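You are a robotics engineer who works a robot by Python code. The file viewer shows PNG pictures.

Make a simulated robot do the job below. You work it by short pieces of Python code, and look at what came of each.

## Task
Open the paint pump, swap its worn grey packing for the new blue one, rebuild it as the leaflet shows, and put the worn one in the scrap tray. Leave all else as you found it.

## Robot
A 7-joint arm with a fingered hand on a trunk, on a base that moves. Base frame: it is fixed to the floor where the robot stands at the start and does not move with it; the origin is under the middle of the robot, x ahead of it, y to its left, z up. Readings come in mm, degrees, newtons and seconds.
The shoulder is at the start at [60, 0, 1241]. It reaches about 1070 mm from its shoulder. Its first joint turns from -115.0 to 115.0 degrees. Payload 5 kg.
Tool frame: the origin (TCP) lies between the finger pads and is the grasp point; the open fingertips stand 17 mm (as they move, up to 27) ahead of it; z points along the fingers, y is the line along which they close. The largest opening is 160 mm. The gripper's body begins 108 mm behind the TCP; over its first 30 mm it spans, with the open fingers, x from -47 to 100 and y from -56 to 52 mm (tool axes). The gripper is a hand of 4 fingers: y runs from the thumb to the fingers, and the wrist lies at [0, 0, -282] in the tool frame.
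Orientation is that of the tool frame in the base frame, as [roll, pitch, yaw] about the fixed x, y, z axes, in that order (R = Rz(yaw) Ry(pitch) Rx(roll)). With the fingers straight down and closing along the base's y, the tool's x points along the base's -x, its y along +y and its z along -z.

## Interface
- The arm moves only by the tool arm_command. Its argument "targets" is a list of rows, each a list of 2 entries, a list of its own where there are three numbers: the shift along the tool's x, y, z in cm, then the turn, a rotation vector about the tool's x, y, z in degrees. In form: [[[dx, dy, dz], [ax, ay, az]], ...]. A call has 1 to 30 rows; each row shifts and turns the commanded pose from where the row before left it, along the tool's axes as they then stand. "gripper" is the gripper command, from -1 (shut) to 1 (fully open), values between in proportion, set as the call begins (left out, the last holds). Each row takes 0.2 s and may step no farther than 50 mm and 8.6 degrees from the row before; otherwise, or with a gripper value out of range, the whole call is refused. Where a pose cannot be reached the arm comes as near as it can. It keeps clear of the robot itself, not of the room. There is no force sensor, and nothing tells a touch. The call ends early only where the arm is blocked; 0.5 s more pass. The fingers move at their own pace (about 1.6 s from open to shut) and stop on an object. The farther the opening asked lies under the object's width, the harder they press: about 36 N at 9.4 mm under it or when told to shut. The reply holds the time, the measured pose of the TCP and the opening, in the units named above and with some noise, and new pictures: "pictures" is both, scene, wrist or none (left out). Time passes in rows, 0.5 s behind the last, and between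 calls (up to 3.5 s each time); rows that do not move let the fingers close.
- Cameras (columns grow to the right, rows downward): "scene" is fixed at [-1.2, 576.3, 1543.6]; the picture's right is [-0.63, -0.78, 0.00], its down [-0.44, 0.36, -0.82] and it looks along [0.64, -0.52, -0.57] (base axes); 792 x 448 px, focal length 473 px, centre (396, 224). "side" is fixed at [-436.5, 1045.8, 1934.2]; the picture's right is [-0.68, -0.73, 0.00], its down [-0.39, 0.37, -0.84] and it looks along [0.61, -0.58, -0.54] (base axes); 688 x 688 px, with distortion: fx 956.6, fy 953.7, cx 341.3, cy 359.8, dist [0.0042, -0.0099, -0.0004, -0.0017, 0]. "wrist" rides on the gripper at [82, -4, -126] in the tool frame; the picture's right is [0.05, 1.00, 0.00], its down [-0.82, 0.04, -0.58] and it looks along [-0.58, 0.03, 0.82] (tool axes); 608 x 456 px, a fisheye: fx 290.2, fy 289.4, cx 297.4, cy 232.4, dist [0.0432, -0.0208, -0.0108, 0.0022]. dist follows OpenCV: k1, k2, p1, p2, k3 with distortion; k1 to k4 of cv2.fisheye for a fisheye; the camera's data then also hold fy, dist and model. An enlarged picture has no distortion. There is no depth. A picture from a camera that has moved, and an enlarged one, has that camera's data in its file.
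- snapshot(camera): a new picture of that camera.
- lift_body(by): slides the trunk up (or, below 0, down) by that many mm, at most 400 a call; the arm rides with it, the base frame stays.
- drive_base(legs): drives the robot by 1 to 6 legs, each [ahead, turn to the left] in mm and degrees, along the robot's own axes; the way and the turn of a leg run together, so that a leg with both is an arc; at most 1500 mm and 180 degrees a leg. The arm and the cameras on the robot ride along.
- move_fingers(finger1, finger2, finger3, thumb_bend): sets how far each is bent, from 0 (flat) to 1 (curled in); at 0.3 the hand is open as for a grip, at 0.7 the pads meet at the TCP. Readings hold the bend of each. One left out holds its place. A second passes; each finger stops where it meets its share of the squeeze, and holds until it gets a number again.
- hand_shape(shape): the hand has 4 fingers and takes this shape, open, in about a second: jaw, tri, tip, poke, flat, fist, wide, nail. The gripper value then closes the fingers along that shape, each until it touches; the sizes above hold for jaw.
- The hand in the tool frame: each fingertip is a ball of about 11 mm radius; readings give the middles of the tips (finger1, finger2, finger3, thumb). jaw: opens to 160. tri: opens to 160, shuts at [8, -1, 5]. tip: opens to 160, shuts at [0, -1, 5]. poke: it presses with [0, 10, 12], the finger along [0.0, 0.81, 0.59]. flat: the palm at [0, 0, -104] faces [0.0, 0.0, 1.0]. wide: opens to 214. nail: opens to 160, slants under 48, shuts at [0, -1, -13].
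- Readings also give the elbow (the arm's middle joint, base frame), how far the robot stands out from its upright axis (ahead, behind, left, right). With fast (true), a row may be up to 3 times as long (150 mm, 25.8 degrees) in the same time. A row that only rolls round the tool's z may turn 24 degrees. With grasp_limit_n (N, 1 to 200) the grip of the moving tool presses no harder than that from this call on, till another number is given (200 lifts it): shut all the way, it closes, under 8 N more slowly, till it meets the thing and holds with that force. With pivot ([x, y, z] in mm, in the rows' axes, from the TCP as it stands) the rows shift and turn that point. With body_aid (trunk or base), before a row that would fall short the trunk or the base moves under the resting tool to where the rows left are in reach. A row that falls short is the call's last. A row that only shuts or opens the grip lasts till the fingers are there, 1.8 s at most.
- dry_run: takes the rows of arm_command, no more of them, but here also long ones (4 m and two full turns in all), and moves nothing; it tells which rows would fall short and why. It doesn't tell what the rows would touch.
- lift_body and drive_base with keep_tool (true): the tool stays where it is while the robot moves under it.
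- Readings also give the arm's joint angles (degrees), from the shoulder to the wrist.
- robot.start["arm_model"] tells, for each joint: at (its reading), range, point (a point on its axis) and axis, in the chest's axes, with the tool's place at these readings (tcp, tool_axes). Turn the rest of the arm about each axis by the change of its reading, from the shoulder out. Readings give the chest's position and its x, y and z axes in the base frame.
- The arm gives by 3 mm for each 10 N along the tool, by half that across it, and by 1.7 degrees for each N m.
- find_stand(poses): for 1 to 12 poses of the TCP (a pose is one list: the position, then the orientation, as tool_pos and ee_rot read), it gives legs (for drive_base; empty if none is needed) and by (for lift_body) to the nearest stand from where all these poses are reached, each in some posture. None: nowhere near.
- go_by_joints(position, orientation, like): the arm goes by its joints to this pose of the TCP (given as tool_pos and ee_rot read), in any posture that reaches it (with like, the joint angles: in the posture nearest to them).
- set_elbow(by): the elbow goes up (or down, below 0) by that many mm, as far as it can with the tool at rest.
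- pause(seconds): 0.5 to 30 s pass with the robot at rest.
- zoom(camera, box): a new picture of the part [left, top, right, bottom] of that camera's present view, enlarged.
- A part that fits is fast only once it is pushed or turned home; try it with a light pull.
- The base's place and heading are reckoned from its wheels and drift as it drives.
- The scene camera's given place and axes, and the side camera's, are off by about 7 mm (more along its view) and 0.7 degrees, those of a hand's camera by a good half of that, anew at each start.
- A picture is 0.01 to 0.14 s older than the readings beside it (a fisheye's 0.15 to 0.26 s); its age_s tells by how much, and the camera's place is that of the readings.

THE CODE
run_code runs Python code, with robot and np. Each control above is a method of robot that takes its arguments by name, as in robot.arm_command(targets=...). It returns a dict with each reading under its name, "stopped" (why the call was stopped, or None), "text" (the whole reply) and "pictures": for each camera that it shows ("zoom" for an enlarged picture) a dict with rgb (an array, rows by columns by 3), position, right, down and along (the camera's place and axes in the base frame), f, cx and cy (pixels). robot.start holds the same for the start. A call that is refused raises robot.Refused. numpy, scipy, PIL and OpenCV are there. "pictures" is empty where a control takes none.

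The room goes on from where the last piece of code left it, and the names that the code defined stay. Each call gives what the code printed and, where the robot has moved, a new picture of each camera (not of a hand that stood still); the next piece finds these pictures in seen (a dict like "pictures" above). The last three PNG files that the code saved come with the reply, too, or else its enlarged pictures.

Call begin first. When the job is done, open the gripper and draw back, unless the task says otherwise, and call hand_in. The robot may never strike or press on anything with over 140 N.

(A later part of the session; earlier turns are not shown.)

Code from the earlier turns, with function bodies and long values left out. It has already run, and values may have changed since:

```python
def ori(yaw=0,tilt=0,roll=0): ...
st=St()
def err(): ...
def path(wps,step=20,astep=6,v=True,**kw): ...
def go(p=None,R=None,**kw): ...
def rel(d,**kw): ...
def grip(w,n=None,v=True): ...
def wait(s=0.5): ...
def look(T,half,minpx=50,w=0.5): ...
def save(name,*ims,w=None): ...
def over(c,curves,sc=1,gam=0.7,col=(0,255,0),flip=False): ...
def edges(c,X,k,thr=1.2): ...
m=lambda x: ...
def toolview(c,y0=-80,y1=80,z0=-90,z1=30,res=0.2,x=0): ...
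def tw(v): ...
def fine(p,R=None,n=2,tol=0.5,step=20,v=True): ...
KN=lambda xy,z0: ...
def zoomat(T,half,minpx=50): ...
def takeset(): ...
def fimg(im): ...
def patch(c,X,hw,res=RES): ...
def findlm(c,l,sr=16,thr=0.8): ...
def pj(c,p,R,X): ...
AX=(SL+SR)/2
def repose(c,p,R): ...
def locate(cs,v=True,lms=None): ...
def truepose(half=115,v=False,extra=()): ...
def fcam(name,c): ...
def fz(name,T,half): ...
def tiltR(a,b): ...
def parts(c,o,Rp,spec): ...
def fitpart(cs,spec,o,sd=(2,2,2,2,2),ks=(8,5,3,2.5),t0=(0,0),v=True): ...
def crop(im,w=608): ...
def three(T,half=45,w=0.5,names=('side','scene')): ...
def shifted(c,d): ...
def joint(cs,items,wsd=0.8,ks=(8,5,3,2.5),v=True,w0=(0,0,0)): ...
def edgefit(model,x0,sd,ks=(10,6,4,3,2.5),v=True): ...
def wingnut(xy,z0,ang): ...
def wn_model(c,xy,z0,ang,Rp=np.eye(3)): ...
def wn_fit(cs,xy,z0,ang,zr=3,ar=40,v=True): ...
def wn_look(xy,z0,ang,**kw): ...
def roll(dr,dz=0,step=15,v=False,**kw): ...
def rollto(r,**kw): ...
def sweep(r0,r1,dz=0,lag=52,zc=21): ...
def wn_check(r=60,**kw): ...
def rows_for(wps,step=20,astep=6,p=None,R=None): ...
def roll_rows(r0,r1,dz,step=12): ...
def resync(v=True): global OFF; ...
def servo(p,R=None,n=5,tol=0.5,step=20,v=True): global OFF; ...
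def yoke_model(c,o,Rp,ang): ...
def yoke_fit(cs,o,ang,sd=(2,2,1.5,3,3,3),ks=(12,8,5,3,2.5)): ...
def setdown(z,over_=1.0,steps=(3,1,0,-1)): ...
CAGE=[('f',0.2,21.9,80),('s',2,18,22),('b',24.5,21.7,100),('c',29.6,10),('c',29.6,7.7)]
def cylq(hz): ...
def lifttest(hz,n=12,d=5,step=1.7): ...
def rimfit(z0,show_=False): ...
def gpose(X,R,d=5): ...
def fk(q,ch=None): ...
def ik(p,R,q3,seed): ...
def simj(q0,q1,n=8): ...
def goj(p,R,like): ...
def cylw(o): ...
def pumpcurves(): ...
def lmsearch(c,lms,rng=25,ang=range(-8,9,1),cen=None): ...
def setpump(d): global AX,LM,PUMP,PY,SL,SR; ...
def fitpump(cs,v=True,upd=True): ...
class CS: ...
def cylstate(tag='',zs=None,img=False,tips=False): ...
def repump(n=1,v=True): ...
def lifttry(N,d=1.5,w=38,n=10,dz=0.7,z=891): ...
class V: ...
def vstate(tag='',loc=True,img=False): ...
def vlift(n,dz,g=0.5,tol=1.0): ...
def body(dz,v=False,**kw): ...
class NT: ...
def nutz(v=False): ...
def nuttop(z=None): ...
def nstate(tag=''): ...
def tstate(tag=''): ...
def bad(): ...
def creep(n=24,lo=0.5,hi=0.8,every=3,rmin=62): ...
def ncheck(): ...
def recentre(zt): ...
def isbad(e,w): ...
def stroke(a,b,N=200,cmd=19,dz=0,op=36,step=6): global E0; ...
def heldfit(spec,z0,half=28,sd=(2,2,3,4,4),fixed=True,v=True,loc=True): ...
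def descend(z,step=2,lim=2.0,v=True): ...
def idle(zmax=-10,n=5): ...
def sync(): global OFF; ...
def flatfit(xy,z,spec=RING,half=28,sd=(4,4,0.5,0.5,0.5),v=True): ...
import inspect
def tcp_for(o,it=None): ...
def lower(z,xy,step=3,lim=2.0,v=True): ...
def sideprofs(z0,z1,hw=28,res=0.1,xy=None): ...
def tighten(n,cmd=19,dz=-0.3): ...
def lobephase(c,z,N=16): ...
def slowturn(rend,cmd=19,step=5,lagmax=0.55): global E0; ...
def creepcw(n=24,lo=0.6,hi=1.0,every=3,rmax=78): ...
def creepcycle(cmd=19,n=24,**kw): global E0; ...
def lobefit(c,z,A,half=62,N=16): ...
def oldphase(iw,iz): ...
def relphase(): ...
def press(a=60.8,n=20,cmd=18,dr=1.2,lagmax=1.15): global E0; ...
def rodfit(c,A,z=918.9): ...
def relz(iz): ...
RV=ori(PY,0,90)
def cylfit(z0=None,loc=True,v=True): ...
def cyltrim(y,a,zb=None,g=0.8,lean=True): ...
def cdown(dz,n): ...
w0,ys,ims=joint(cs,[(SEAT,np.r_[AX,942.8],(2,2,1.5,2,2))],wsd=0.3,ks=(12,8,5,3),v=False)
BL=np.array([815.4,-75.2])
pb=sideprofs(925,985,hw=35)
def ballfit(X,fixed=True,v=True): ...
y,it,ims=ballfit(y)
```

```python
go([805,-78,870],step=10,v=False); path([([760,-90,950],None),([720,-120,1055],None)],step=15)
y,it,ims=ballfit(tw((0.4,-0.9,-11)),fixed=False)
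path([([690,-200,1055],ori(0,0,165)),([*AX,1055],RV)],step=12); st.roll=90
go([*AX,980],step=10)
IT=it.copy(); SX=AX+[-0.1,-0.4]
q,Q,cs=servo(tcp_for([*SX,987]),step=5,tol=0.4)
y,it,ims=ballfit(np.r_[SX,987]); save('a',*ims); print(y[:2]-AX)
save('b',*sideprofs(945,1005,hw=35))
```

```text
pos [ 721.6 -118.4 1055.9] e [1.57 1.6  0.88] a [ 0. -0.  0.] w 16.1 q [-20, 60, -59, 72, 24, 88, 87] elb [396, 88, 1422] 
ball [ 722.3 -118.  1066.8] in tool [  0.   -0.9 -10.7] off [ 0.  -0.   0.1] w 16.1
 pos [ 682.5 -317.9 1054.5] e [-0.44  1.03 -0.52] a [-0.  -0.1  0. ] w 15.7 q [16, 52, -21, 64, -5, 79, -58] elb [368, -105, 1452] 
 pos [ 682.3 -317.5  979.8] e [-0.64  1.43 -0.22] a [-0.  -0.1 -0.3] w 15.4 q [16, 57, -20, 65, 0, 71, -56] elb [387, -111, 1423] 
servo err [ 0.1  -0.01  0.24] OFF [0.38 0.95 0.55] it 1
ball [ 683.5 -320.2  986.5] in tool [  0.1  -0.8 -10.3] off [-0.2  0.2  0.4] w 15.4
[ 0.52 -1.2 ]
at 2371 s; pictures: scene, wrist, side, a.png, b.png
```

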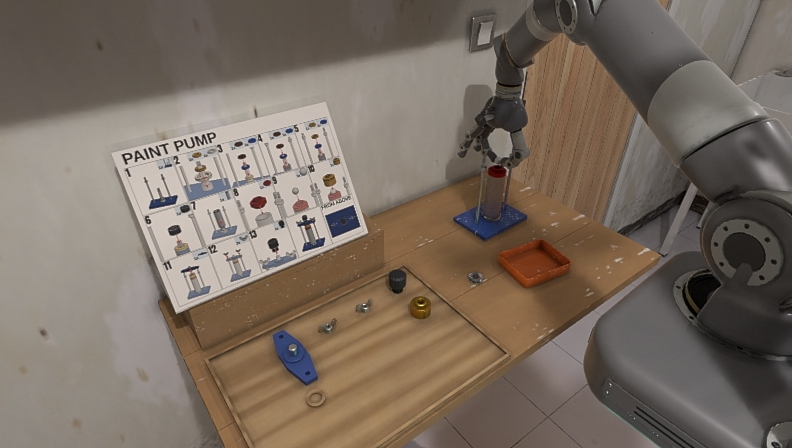

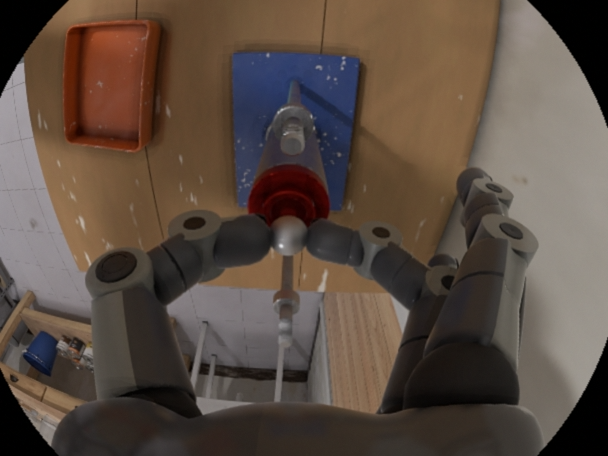

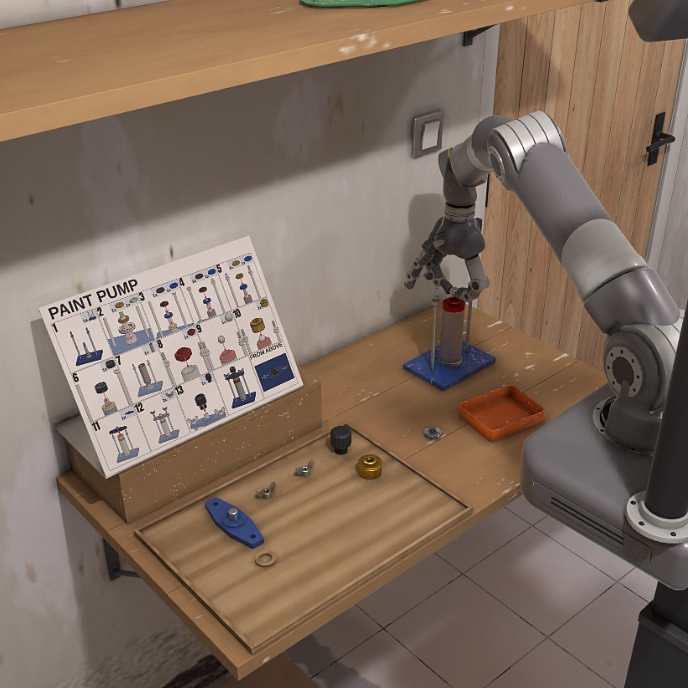

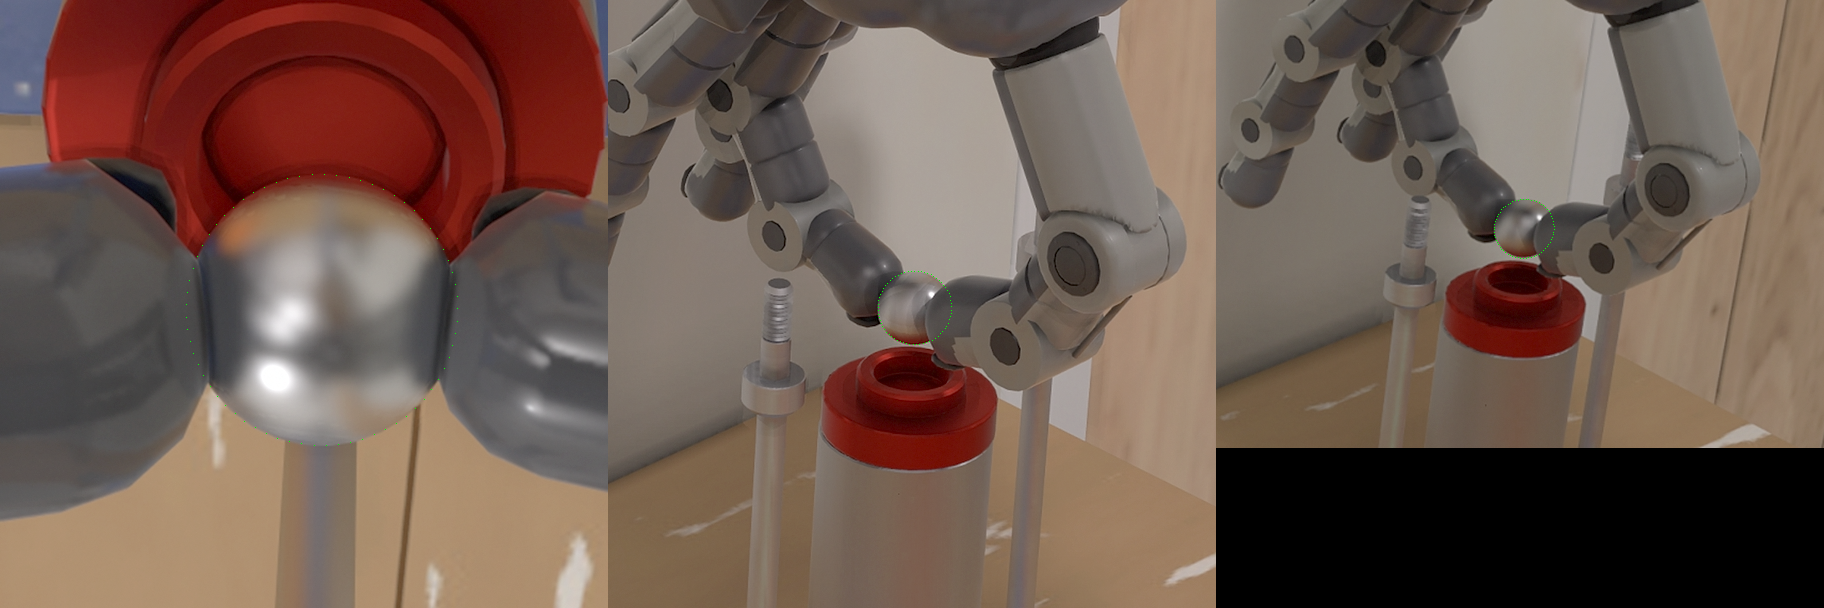

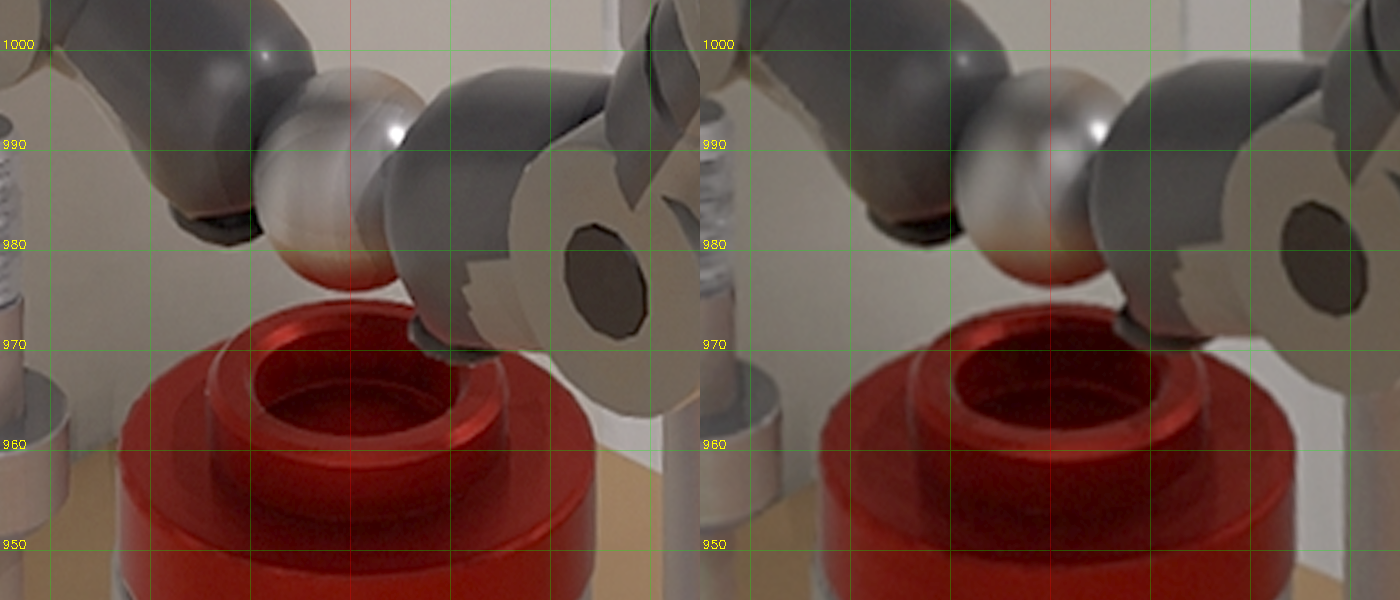

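```python
T=tcp_for([*SX,0],np.array([0.1,-0.8,-10.4]))
ok=lower(967.8,T,step=3,lim=1.6)
grip(22,5); wait(0.8); grip(30,5); wait(0.5)
go(st.p+[0,0,25],step=6)
y,it,ims=ballfit(np.r_[SX,971]); print(y[:2]-AX); save('a',*ims)
save('b',*sideprofs(940,1000,hw=35))
```

```text
down [  0.3   0.  973.3] [ 0.  -0.1 -0.2] [-0.1 -0.2 -0.2] 15.4
down [  0.6  -0.1 970.4] [ 0.3 -0.2 -0.2] [-0.1 -0.2 -0.2] 15.4
down [ -0.9  -0.4 967.4] [-0.8 -0.5 -0.5] [-0.1 -0.2 -0.2] 15.4
grip 22 -> 21.8 [[-0.2, 21.0, -11.4], [-0.3, -23.7, -13.8]] [0.11 0.82 1.18]
grip 30 -> 29.1 [[0.4, 24.8, -10.5], [1.1, -28.6, -13.6]] [0.01 0.82 1.18]
 pos [ 682.6 -319.9  991.9] e [-0.19  1.02 -0.12] a [-0.1 -0.2 -0.1] w 29.2 q [16, 56, -20, 65, -1, 72, -56] elb [386, -109, 1428] 
ball [ 681.4 -319.4  970.5] in tool [ 0.9 -1.6 22.4] off [ 0.3 -0.3  1.3] w 29.2
[-1.59 -0.44]
at 2380 s; pictures: scene, wrist, side, a.png, b.png
```

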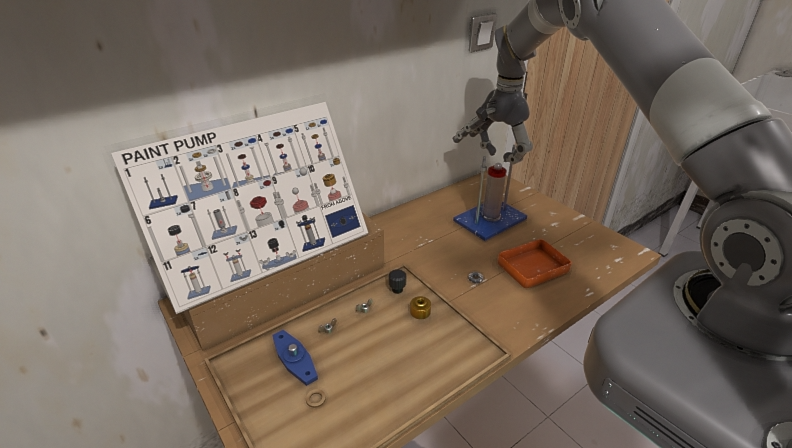

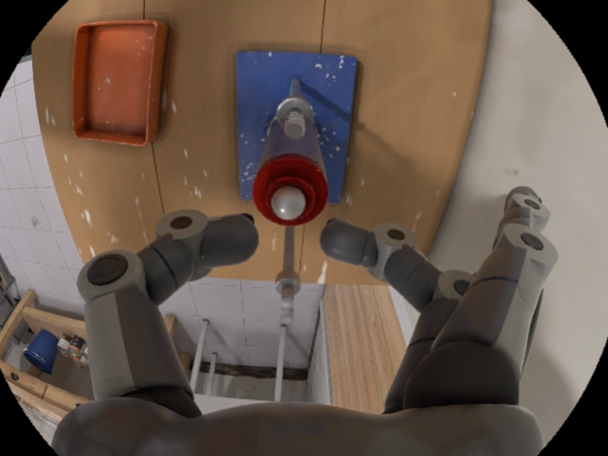

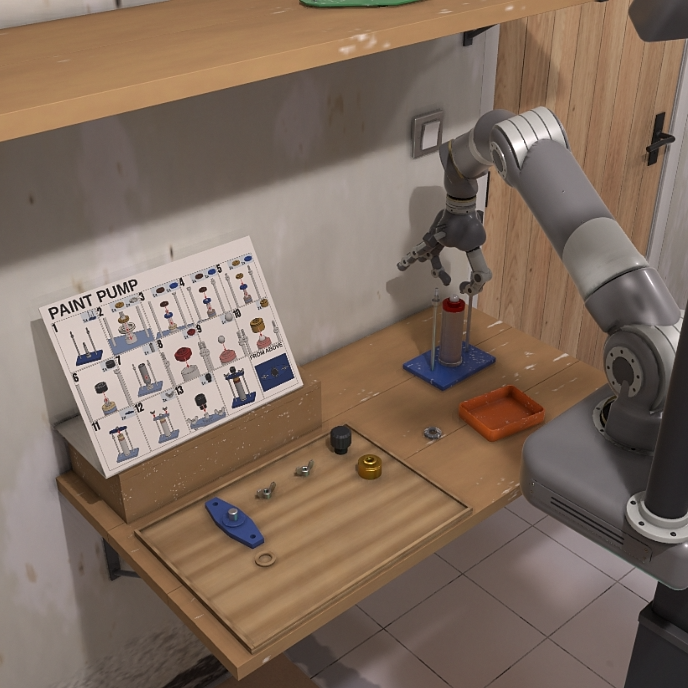

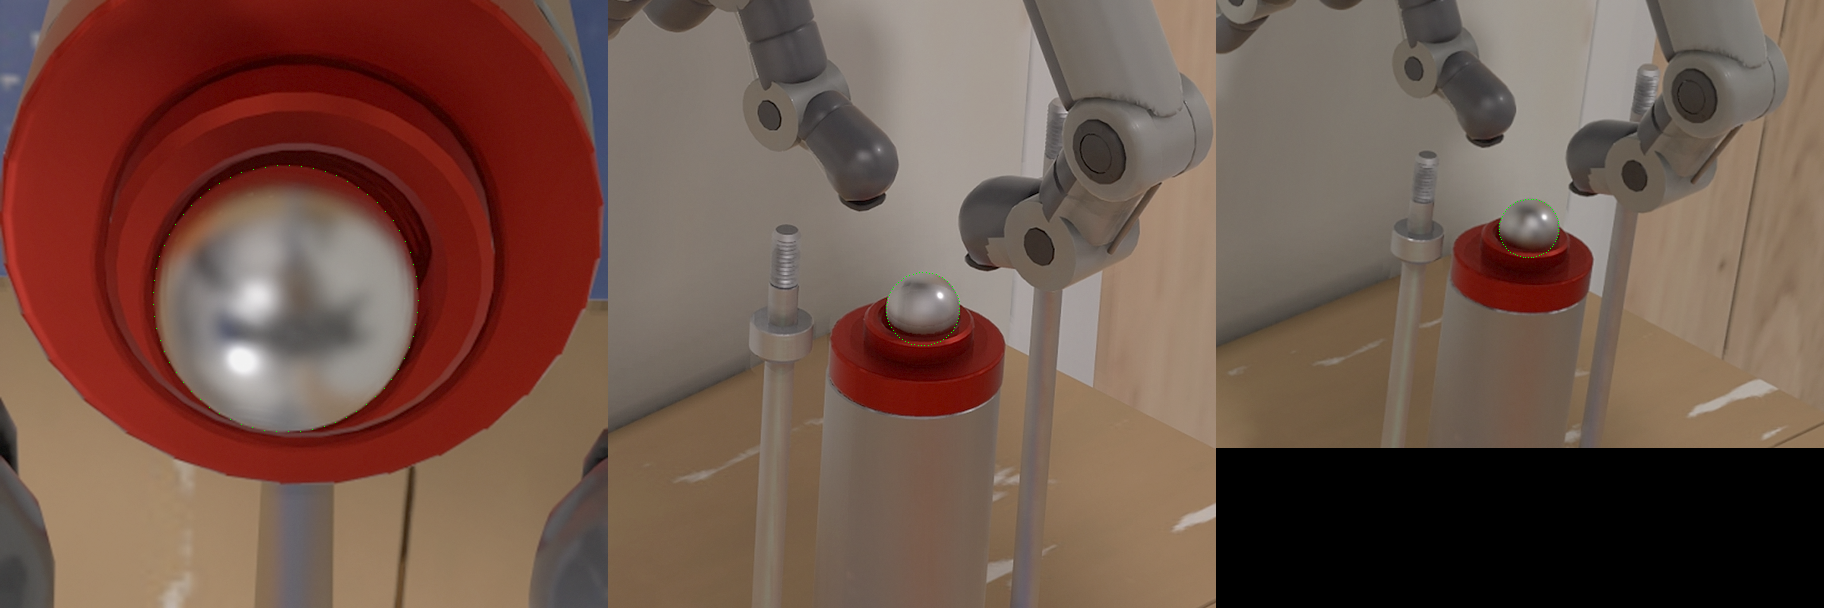

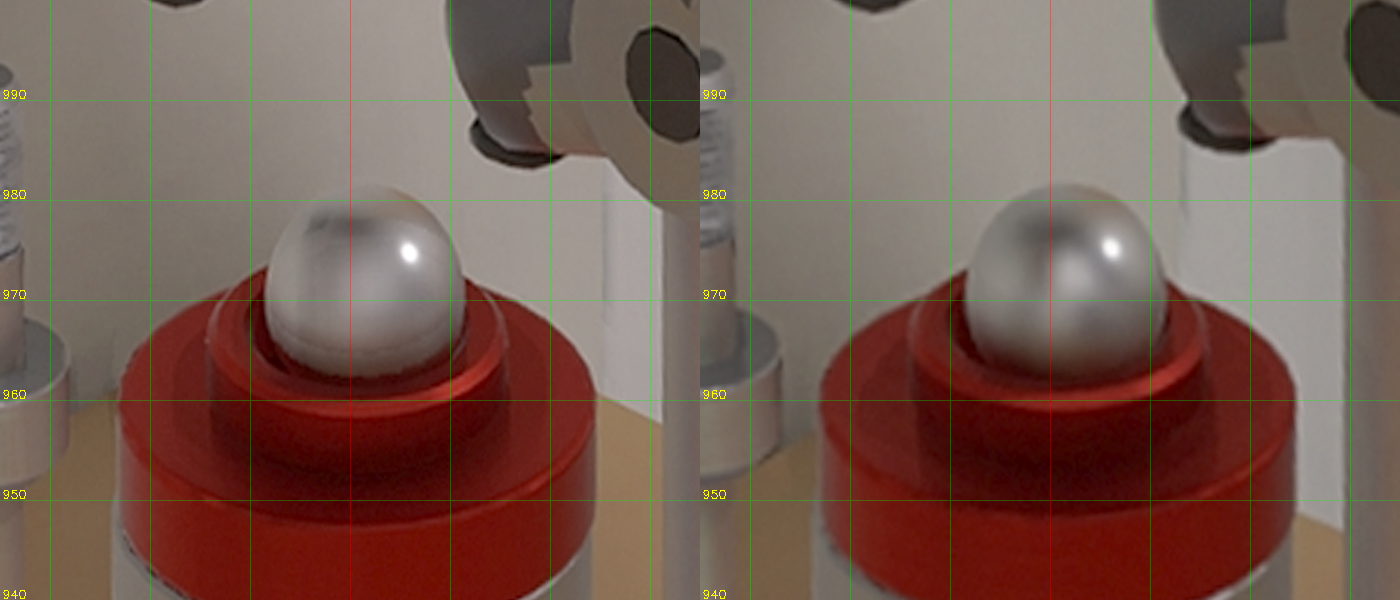

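```python
go([*AX,1050],step=12)
st.r=robot.hand_shape(shape='tip'); grip(62,5)
CG=np.array([537.0,69.1]); R0=ori(0,0,0)
path([([580,-250,1040],None),([520,-60,960],ori(0,0,30)),([*CG,880],R0)],step=25); st.roll=0
y,it,ims=flatfit(CG,807.8,spec=CAGE,half=34,sd=(4,4,1,0.5,0.5))
rel(st.R@[it[0],it[1]+0.9,it[2]-26],step=10)
y,it,ims=flatfit(y[:2],y[2],spec=CAGE,half=34,sd=(4,4,1,0.5,0.5)); save('a',*ims)
```

```text
pos [ 684.2 -317.1 1051.6] e [1.26 1.83 1.58] a [-0.1 -0.2 -0.1] w 29.2 q [16, 52, -21, 64, -4, 79, -57] elb [373, -104, 1453] 
grip 62 -> 63.0 [[-0.3, 40.3, 5.9], [-0.5, -45.1, 4.3]] [1.06 1.73 1.48]
 pos [536.2  70.1 879.8] e [-0.83  0.98 -0.22] a [-0.  -0.1 -0.1] w 62.5 q [-8, 42, 1, 114, -8, 27, -87] elb [346, 36, 1509] 
part [537.5  68.8 808.6   0.1  -0. ] in tool [-0.1 -1.5 71. ] wrist off [ 0.8 -0.  -0.2] w 62.5
 pos [536.5  69.8 835.4] e [-0.63  1.28  0.38] a [ 0.1 -0.1 -0.1] w 62.5 q [-7, 48, 1, 113, -8, 22, -85] elb [370, 45, 1475] 
part [537.3  69.2 809.    0.2  -0.2] in tool [-0.  -0.9 25.8] wrist off [ 0.5  0.1 -0.3] w 62.5
at 2393 s; pictures: scene, wrist, side, a.png
```

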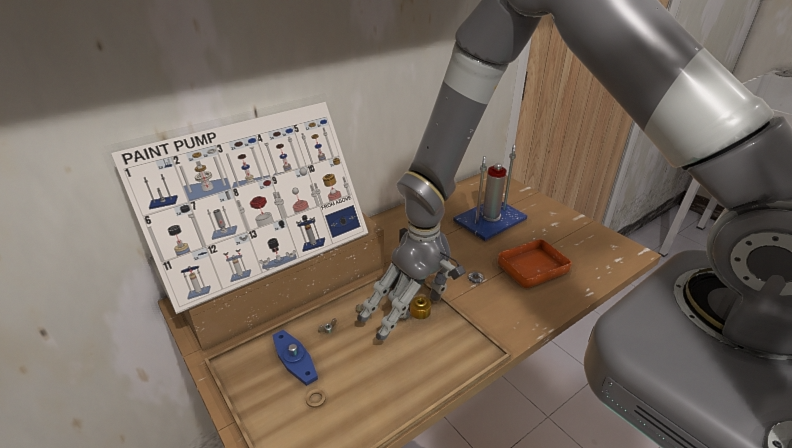

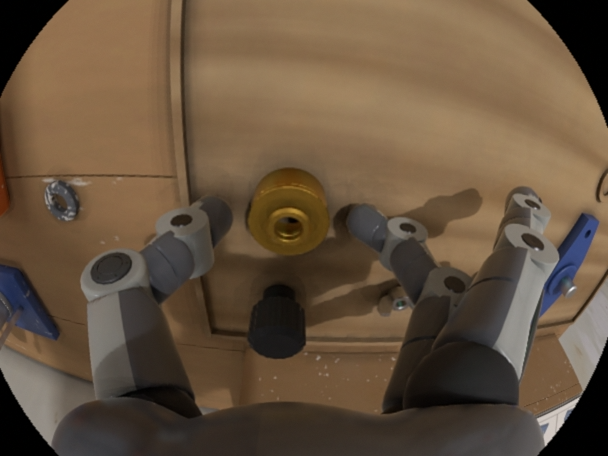

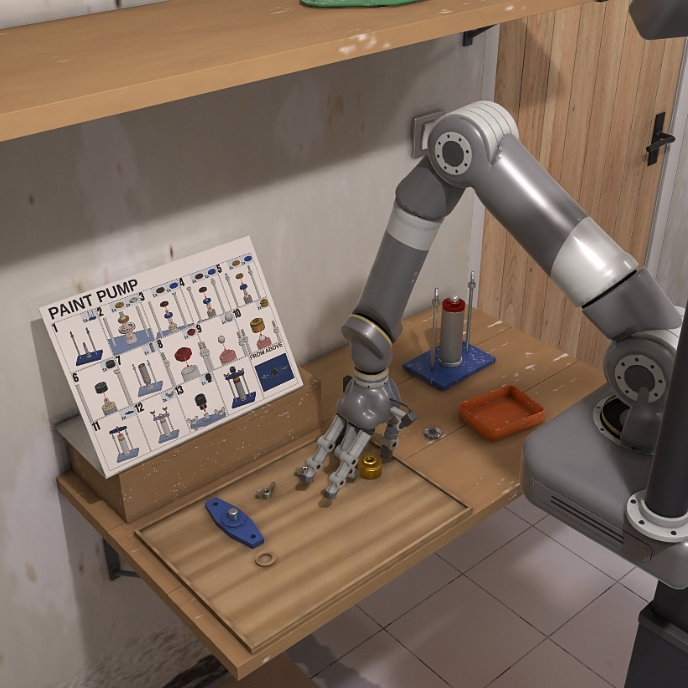

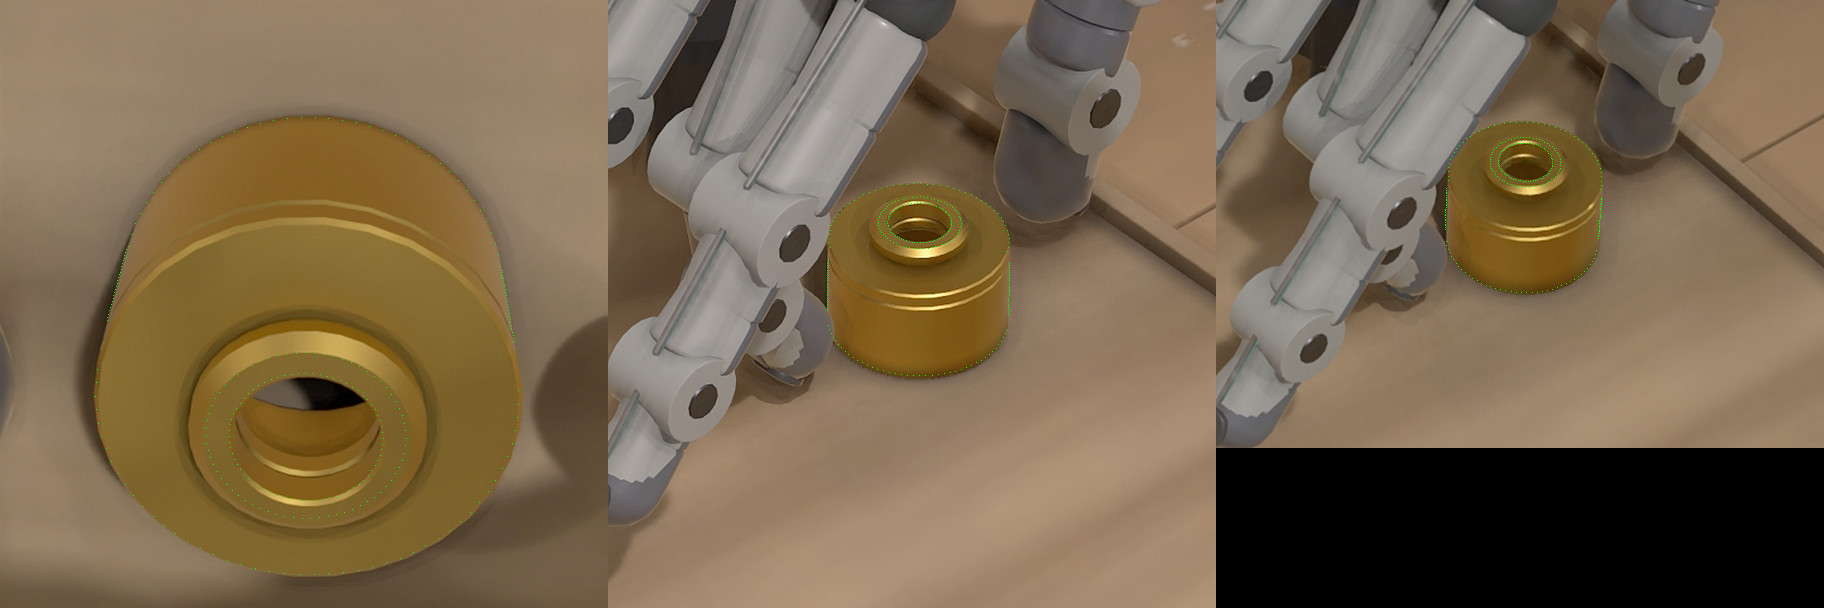

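```python
rel(st.R@[it[0],(it[1]+1.0)*0.7,it[2]-21],step=3)
grip(46,5); grip(22,5); wait(0.5); grip(22,9); wait(0.5); print(st.r['width'],err())
rel([0,0,16],step=4)
y,it,ims=heldfit(CAGE,21,half=34,loc=False); wait(1.0)
y,it,ims=heldfit(CAGE,21,half=34,loc=False); save('a',*ims); print(st.r['fingertips'])
```

```text
pos [535.1  69.8 829.4] e [-2.03  1.28 -0.82] a [ 0.1 -0.1 -0.1] w 62.5 q [-7, 49, 1, 112, -8, 22, -85] elb [375, 44, 1470] 
grip 46 -> 46.3 [[0.1, 33.0, 5.9], [0.3, -36.4, 4.6]] [-2.23  1.28 -0.62]
grip 22 -> 39.3 [[0.4, 29.6, 5.5], [0.0, -32.8, 4.2]] [-2.23  0.88 -0.62]
grip 22 -> 38.3 [[0.4, 29.6, 5.5], [0.0, -32.1, 3.5]] [-2.23  0.98 -0.52]
38.3 (array([-2.23,  0.88, -0.52]), array([ 0.1, -0.1, -0.1]))
 pos [537.4  70.3 845.9] e [ 0.27  1.78 -0.32] a [ 0.1 -0.1 -0.1] w 37.9 q [-7, 47, 1, 113, -8, 23, -85] elb [364, 38, 1484] 
part [537.4  70.4 824.9   0.6   0. ] in tool [ 0.1  0.1 20.6] wrist off [-0.3  0.1 -0.5] w 37.9
part [537.5  70.3 824.8   0.5   0. ] in tool [ 0.   0.  20.8] wrist off [-0.3  0.1 -0.4] w 37.9
[[30.2, 96.0, 4.0], [0.4, 29.6, 5.5], [-29.5, 105.1, 0.3], [0.0, -32.1, 3.5]]
at 2401 s; pictures: scene, wrist, side, a.png
```

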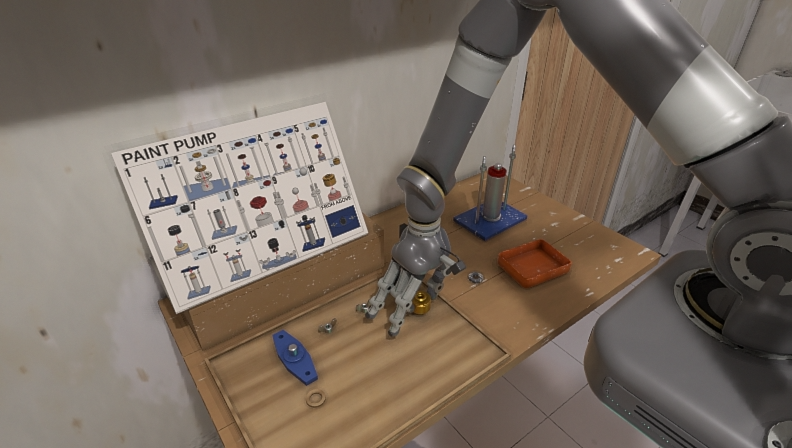

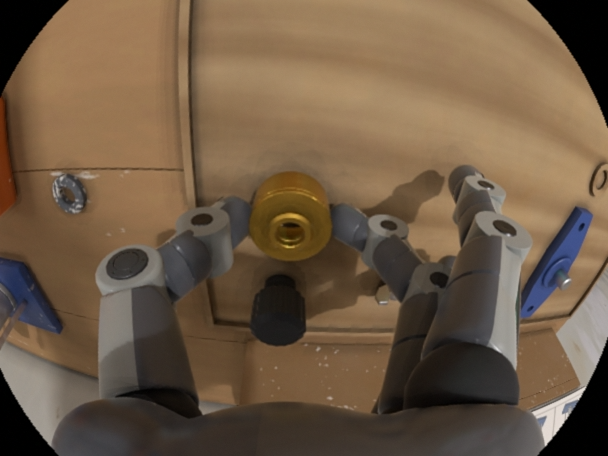

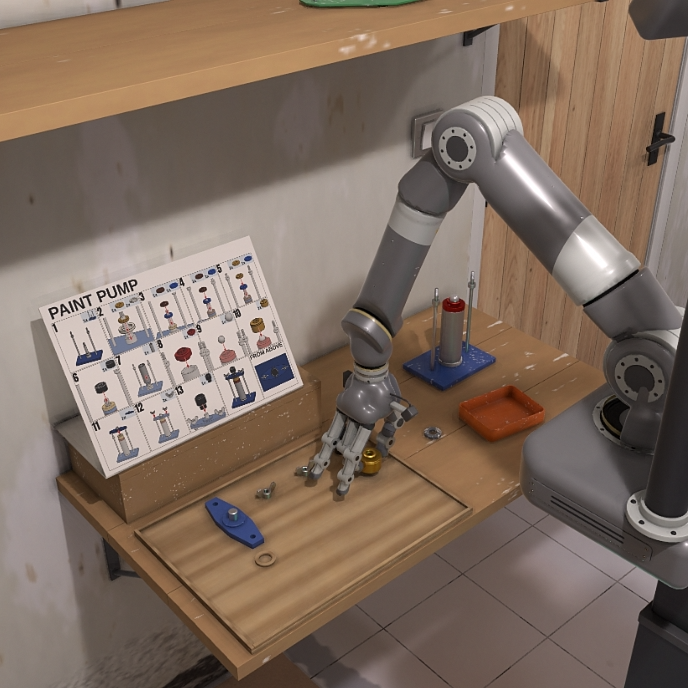

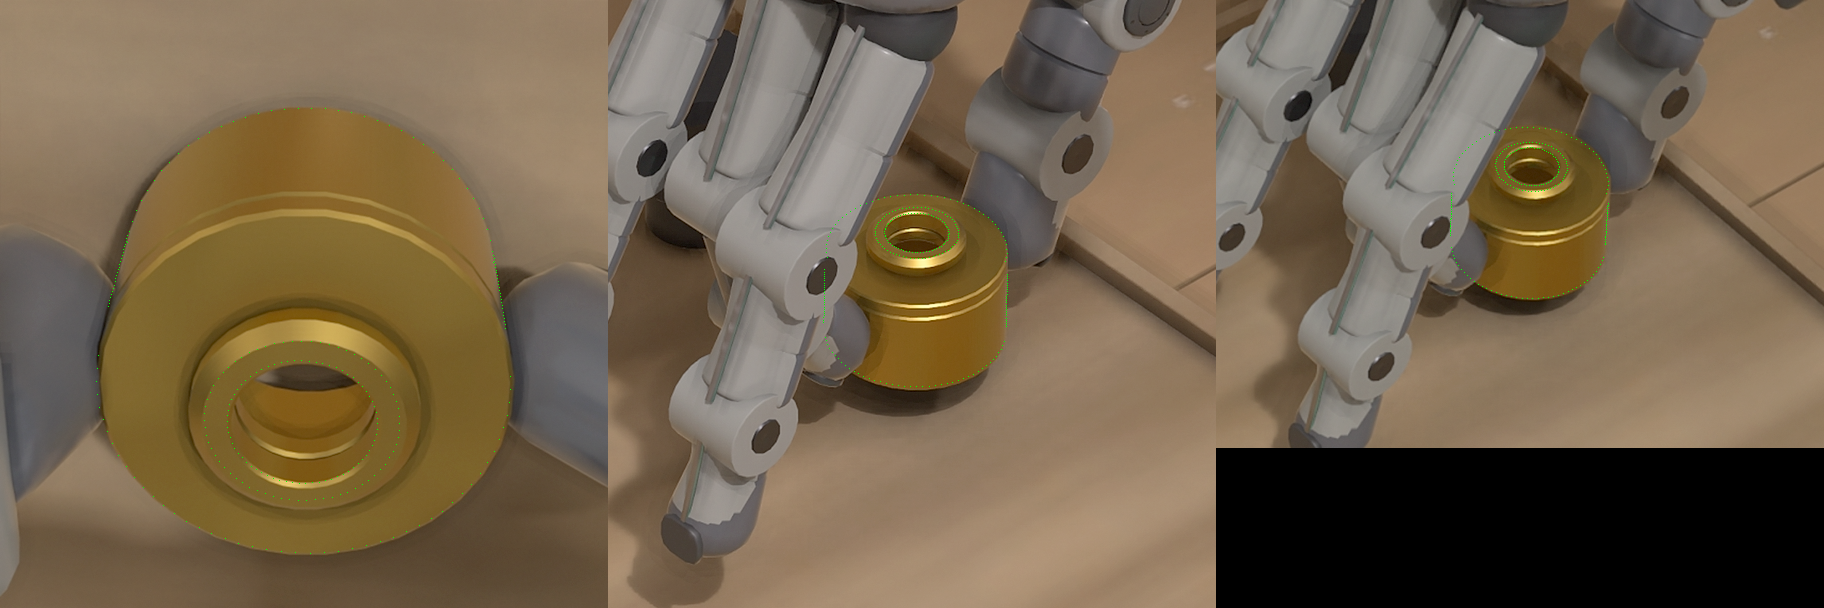

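```python
path([([530,60,910],None),([520,-60,980],ori(0,0,40)),([590,-280,1055],RV),([*AX,1055],RV)],step=18); st.roll=90
go([*AX,1015],step=8)
y,it,ims=heldfit(CAGE,21,half=34); IT=it.copy()
q,Q,cs=servo(tcp_for([*SX,985]),step=5,tol=0.4)
y,it,ims=heldfit(CAGE,21,half=34); save('a',*ims); print(y[:2]-AX)
save('b',*sideprofs(945,1020,hw=35))
```

```text
pos [ 684.  -318.6 1055. ] e [ 1.02  0.38 -0.02] a [ 0.  -0.  -0.1] w 37.6 q [16, 53, -22, 63, -4, 80, -58] elb [371, -101, 1451] 
 pos [ 683.3 -318.1 1014.6] e [ 0.32  0.88 -0.42] a [-0.1 -0.1 -0.1] w 37.6 q [16, 55, -21, 65, -2, 75, -57] elb [381, -106, 1439] 
part [ 683.1 -318.1  994.4   -0.1   -0.2] in tool [-0.   0.1 20.6] wrist off [-0.2 -0.2  0.1] w 37.6
servo err [-0.33 -0.3   0.08] OFF [0.2  0.78 0.61] it 0
part [ 682.4 -319.9  985.1   -0.1   -0.2] in tool [-0.   0.1 20.6] wrist off [-0.1 -0.1  0.1] w 37.6
[-0.54 -0.93]
at 2412 s; pictures: scene, wrist, side, a.png, b.png
```

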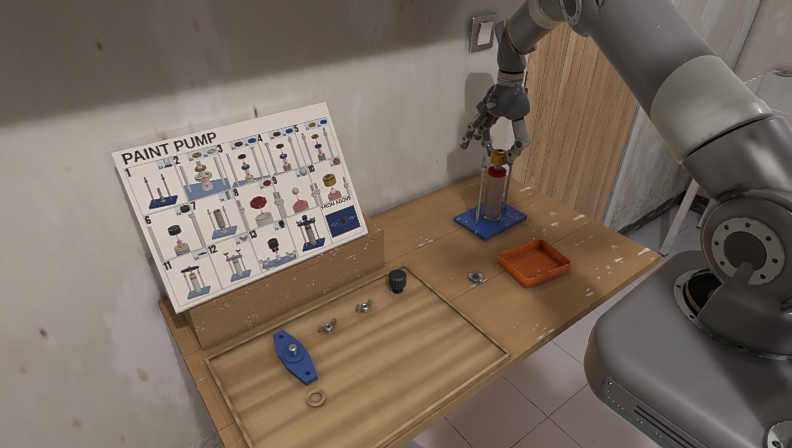

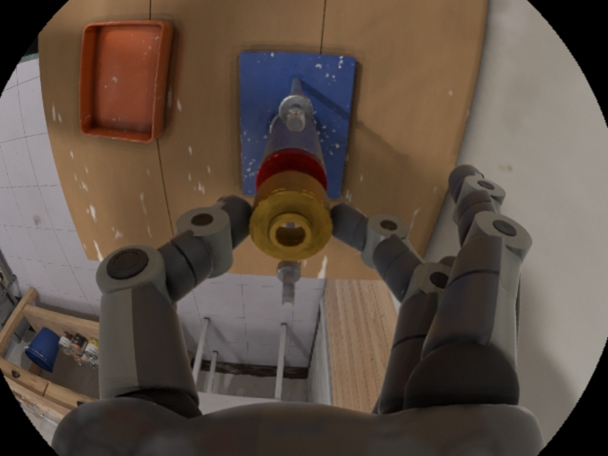

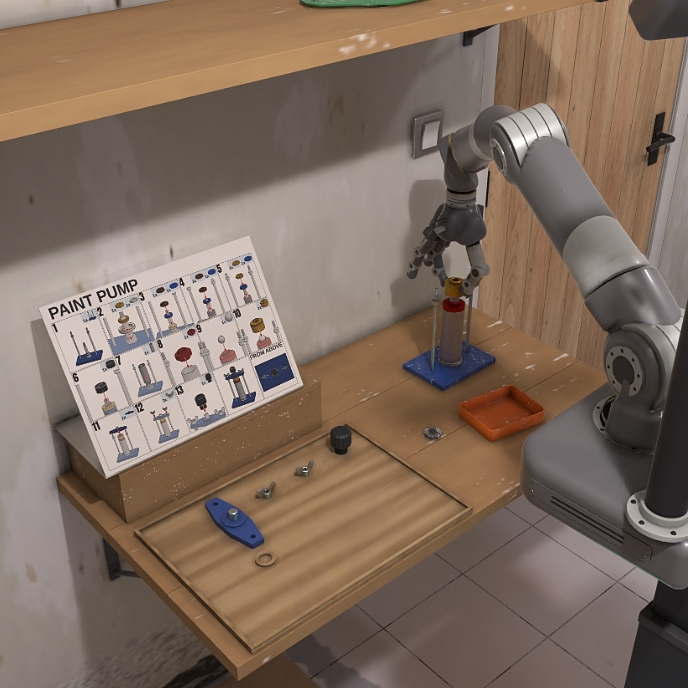

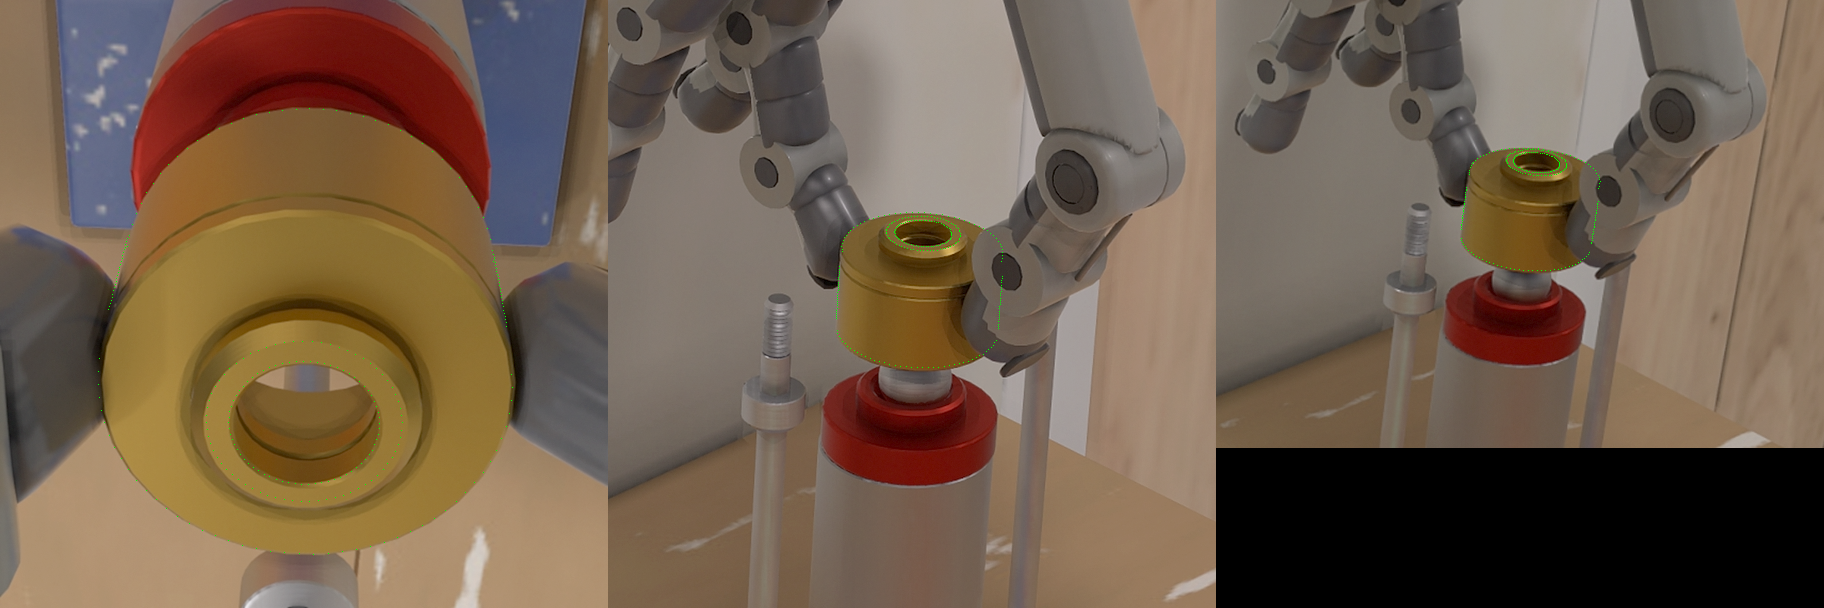

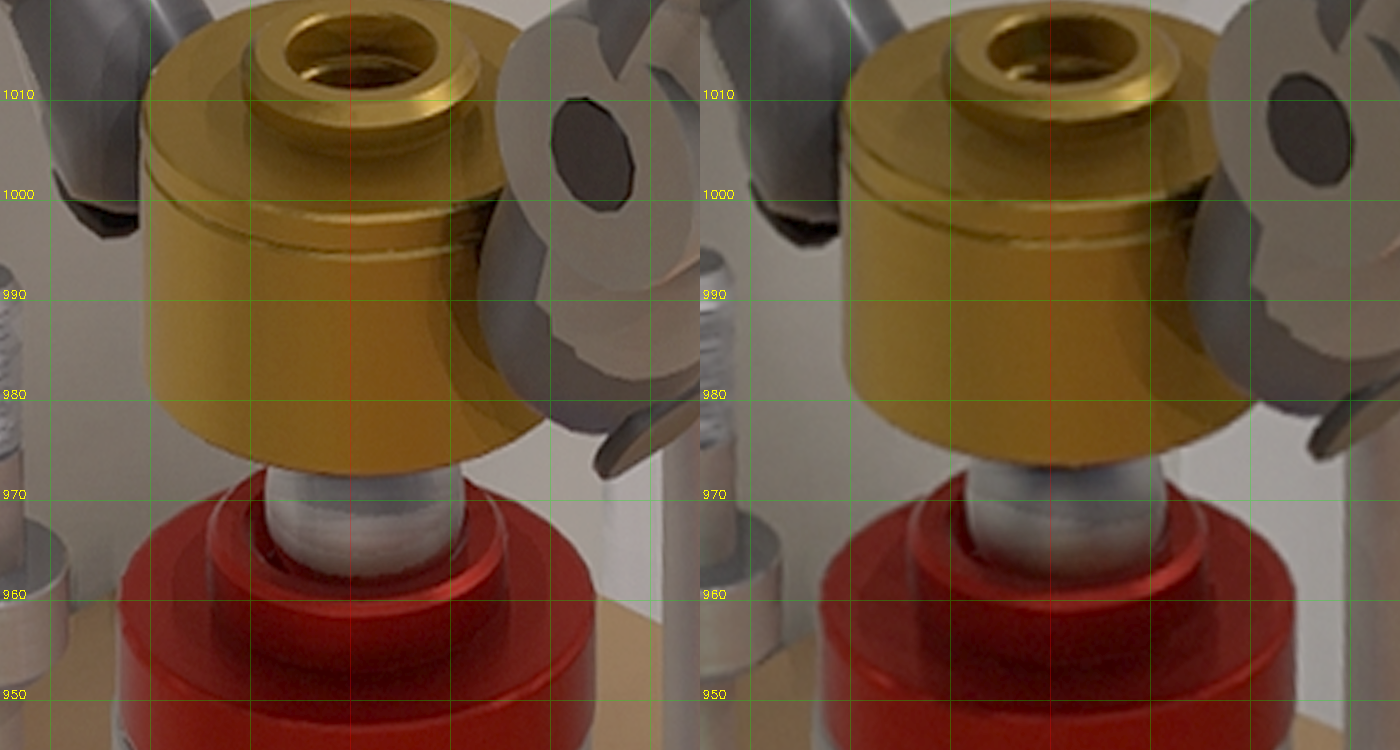

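```python
T=tcp_for([*(AX+[0,-0.2]),0])
ok=lower(991,T,step=5,lim=1.6)
if ok: ok=lower(982.4,T,step=2.2,lim=1.6)
y,it,ims=heldfit(CAGE,21,half=34); print(y[:2]-AX)
save('b',*sideprofs(935,1000,hw=35))
```

```text
down [  -0.2   -0.7 1000.9] [ 0.2 -0.4  0.2] [-0.1 -0.1 -0.1] 37.6
down [ -0.8  -0.  996. ] [-0.4 -0.1  0.3] [-0.1 -0.1 -0.1] 37.6
down [ -0.4  -0.3 990.6] [-0.4 -0.4 -0.1] [-0.1 -0.1 -0.1] 37.6
down [ -1.1   0.4 988.7] [-0.7  0.6  0.3] [-0.1 -0.1 -0.1] 37.6
down [ -0.3  -0.  985.8] [-0.3  0.2 -0.4] [-0.1 -0.1 -0.1] 37.6
down [ -0.   -0.2 983.6] [-0.1  0.  -0.4] [-0.1 -0.1 -0.1] 37.6
down [  0.2  -0.3 982.9] [ 0.1 -0.1 -0. ] [-0.1 -0.1 -0.1] 37.6
part [ 683.2 -319.7  962.6    0.2    0.5] in tool [ 0.   0.2 20.7] wrist off [-0.   0.  -0.1] w 37.1
[ 0.22 -0.71]
at 2421 s; pictures: scene, wrist, side, b.png
```

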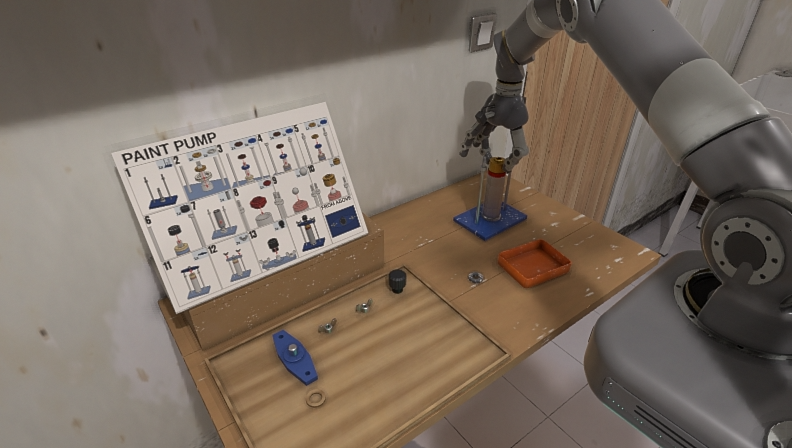

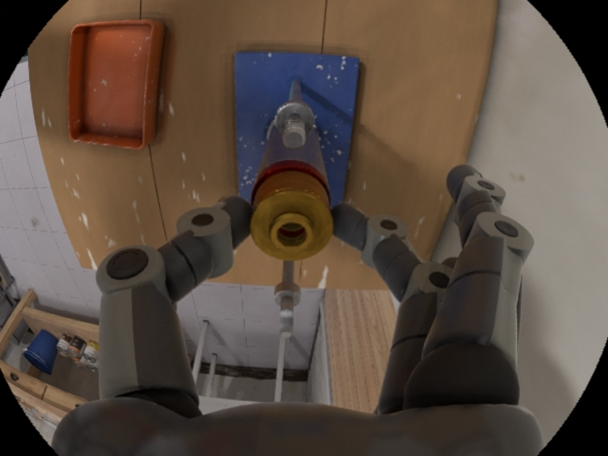

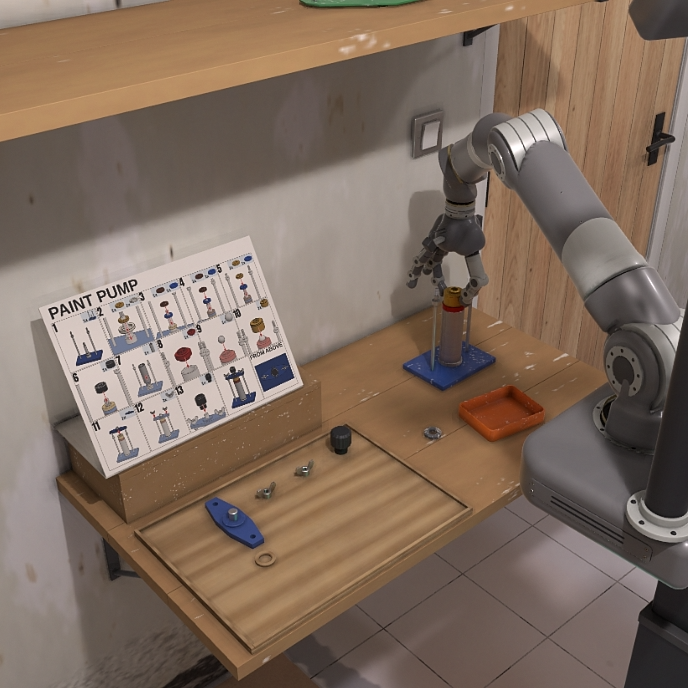

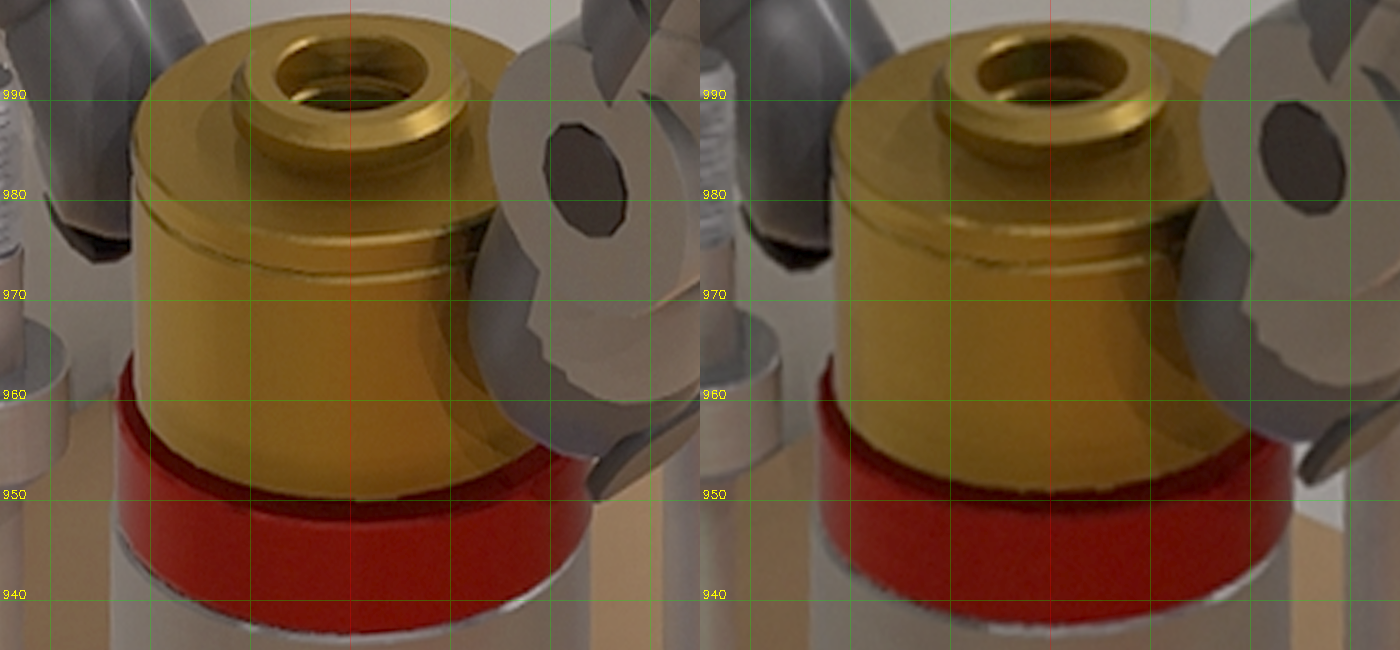

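```python
rel([0,0,-1.2],v=False); wait(0.4); grip(58,9); wait(0.5)
go(st.p+[0,0,35],step=8); go([*AX,1055],step=12)
q,Q,cs=truepose(extra=[((*AX,975),36)])
cs=[cs[1],fz('side',np.r_[AX,975],40),fz('scene',np.r_[AX,975],40)]
w0,ys,ims=joint(cs,[(CAGE,np.r_[AX,961.9],(2,2,1.5,2,2))],wsd=0.3,ks=(12,8,5,3),v=False); print(np.round(ys[0]-[*AX,0,0,0],2)); save('a',*ims)
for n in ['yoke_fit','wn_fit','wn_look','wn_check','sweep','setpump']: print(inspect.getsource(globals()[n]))
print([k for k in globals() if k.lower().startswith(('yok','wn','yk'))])
```

```text
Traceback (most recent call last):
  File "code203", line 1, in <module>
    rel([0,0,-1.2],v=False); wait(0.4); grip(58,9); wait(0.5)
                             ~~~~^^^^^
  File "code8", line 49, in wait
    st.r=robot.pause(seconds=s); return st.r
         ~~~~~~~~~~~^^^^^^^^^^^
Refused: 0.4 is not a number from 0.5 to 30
at 2422 s; pictures: scene, wrist, side
```

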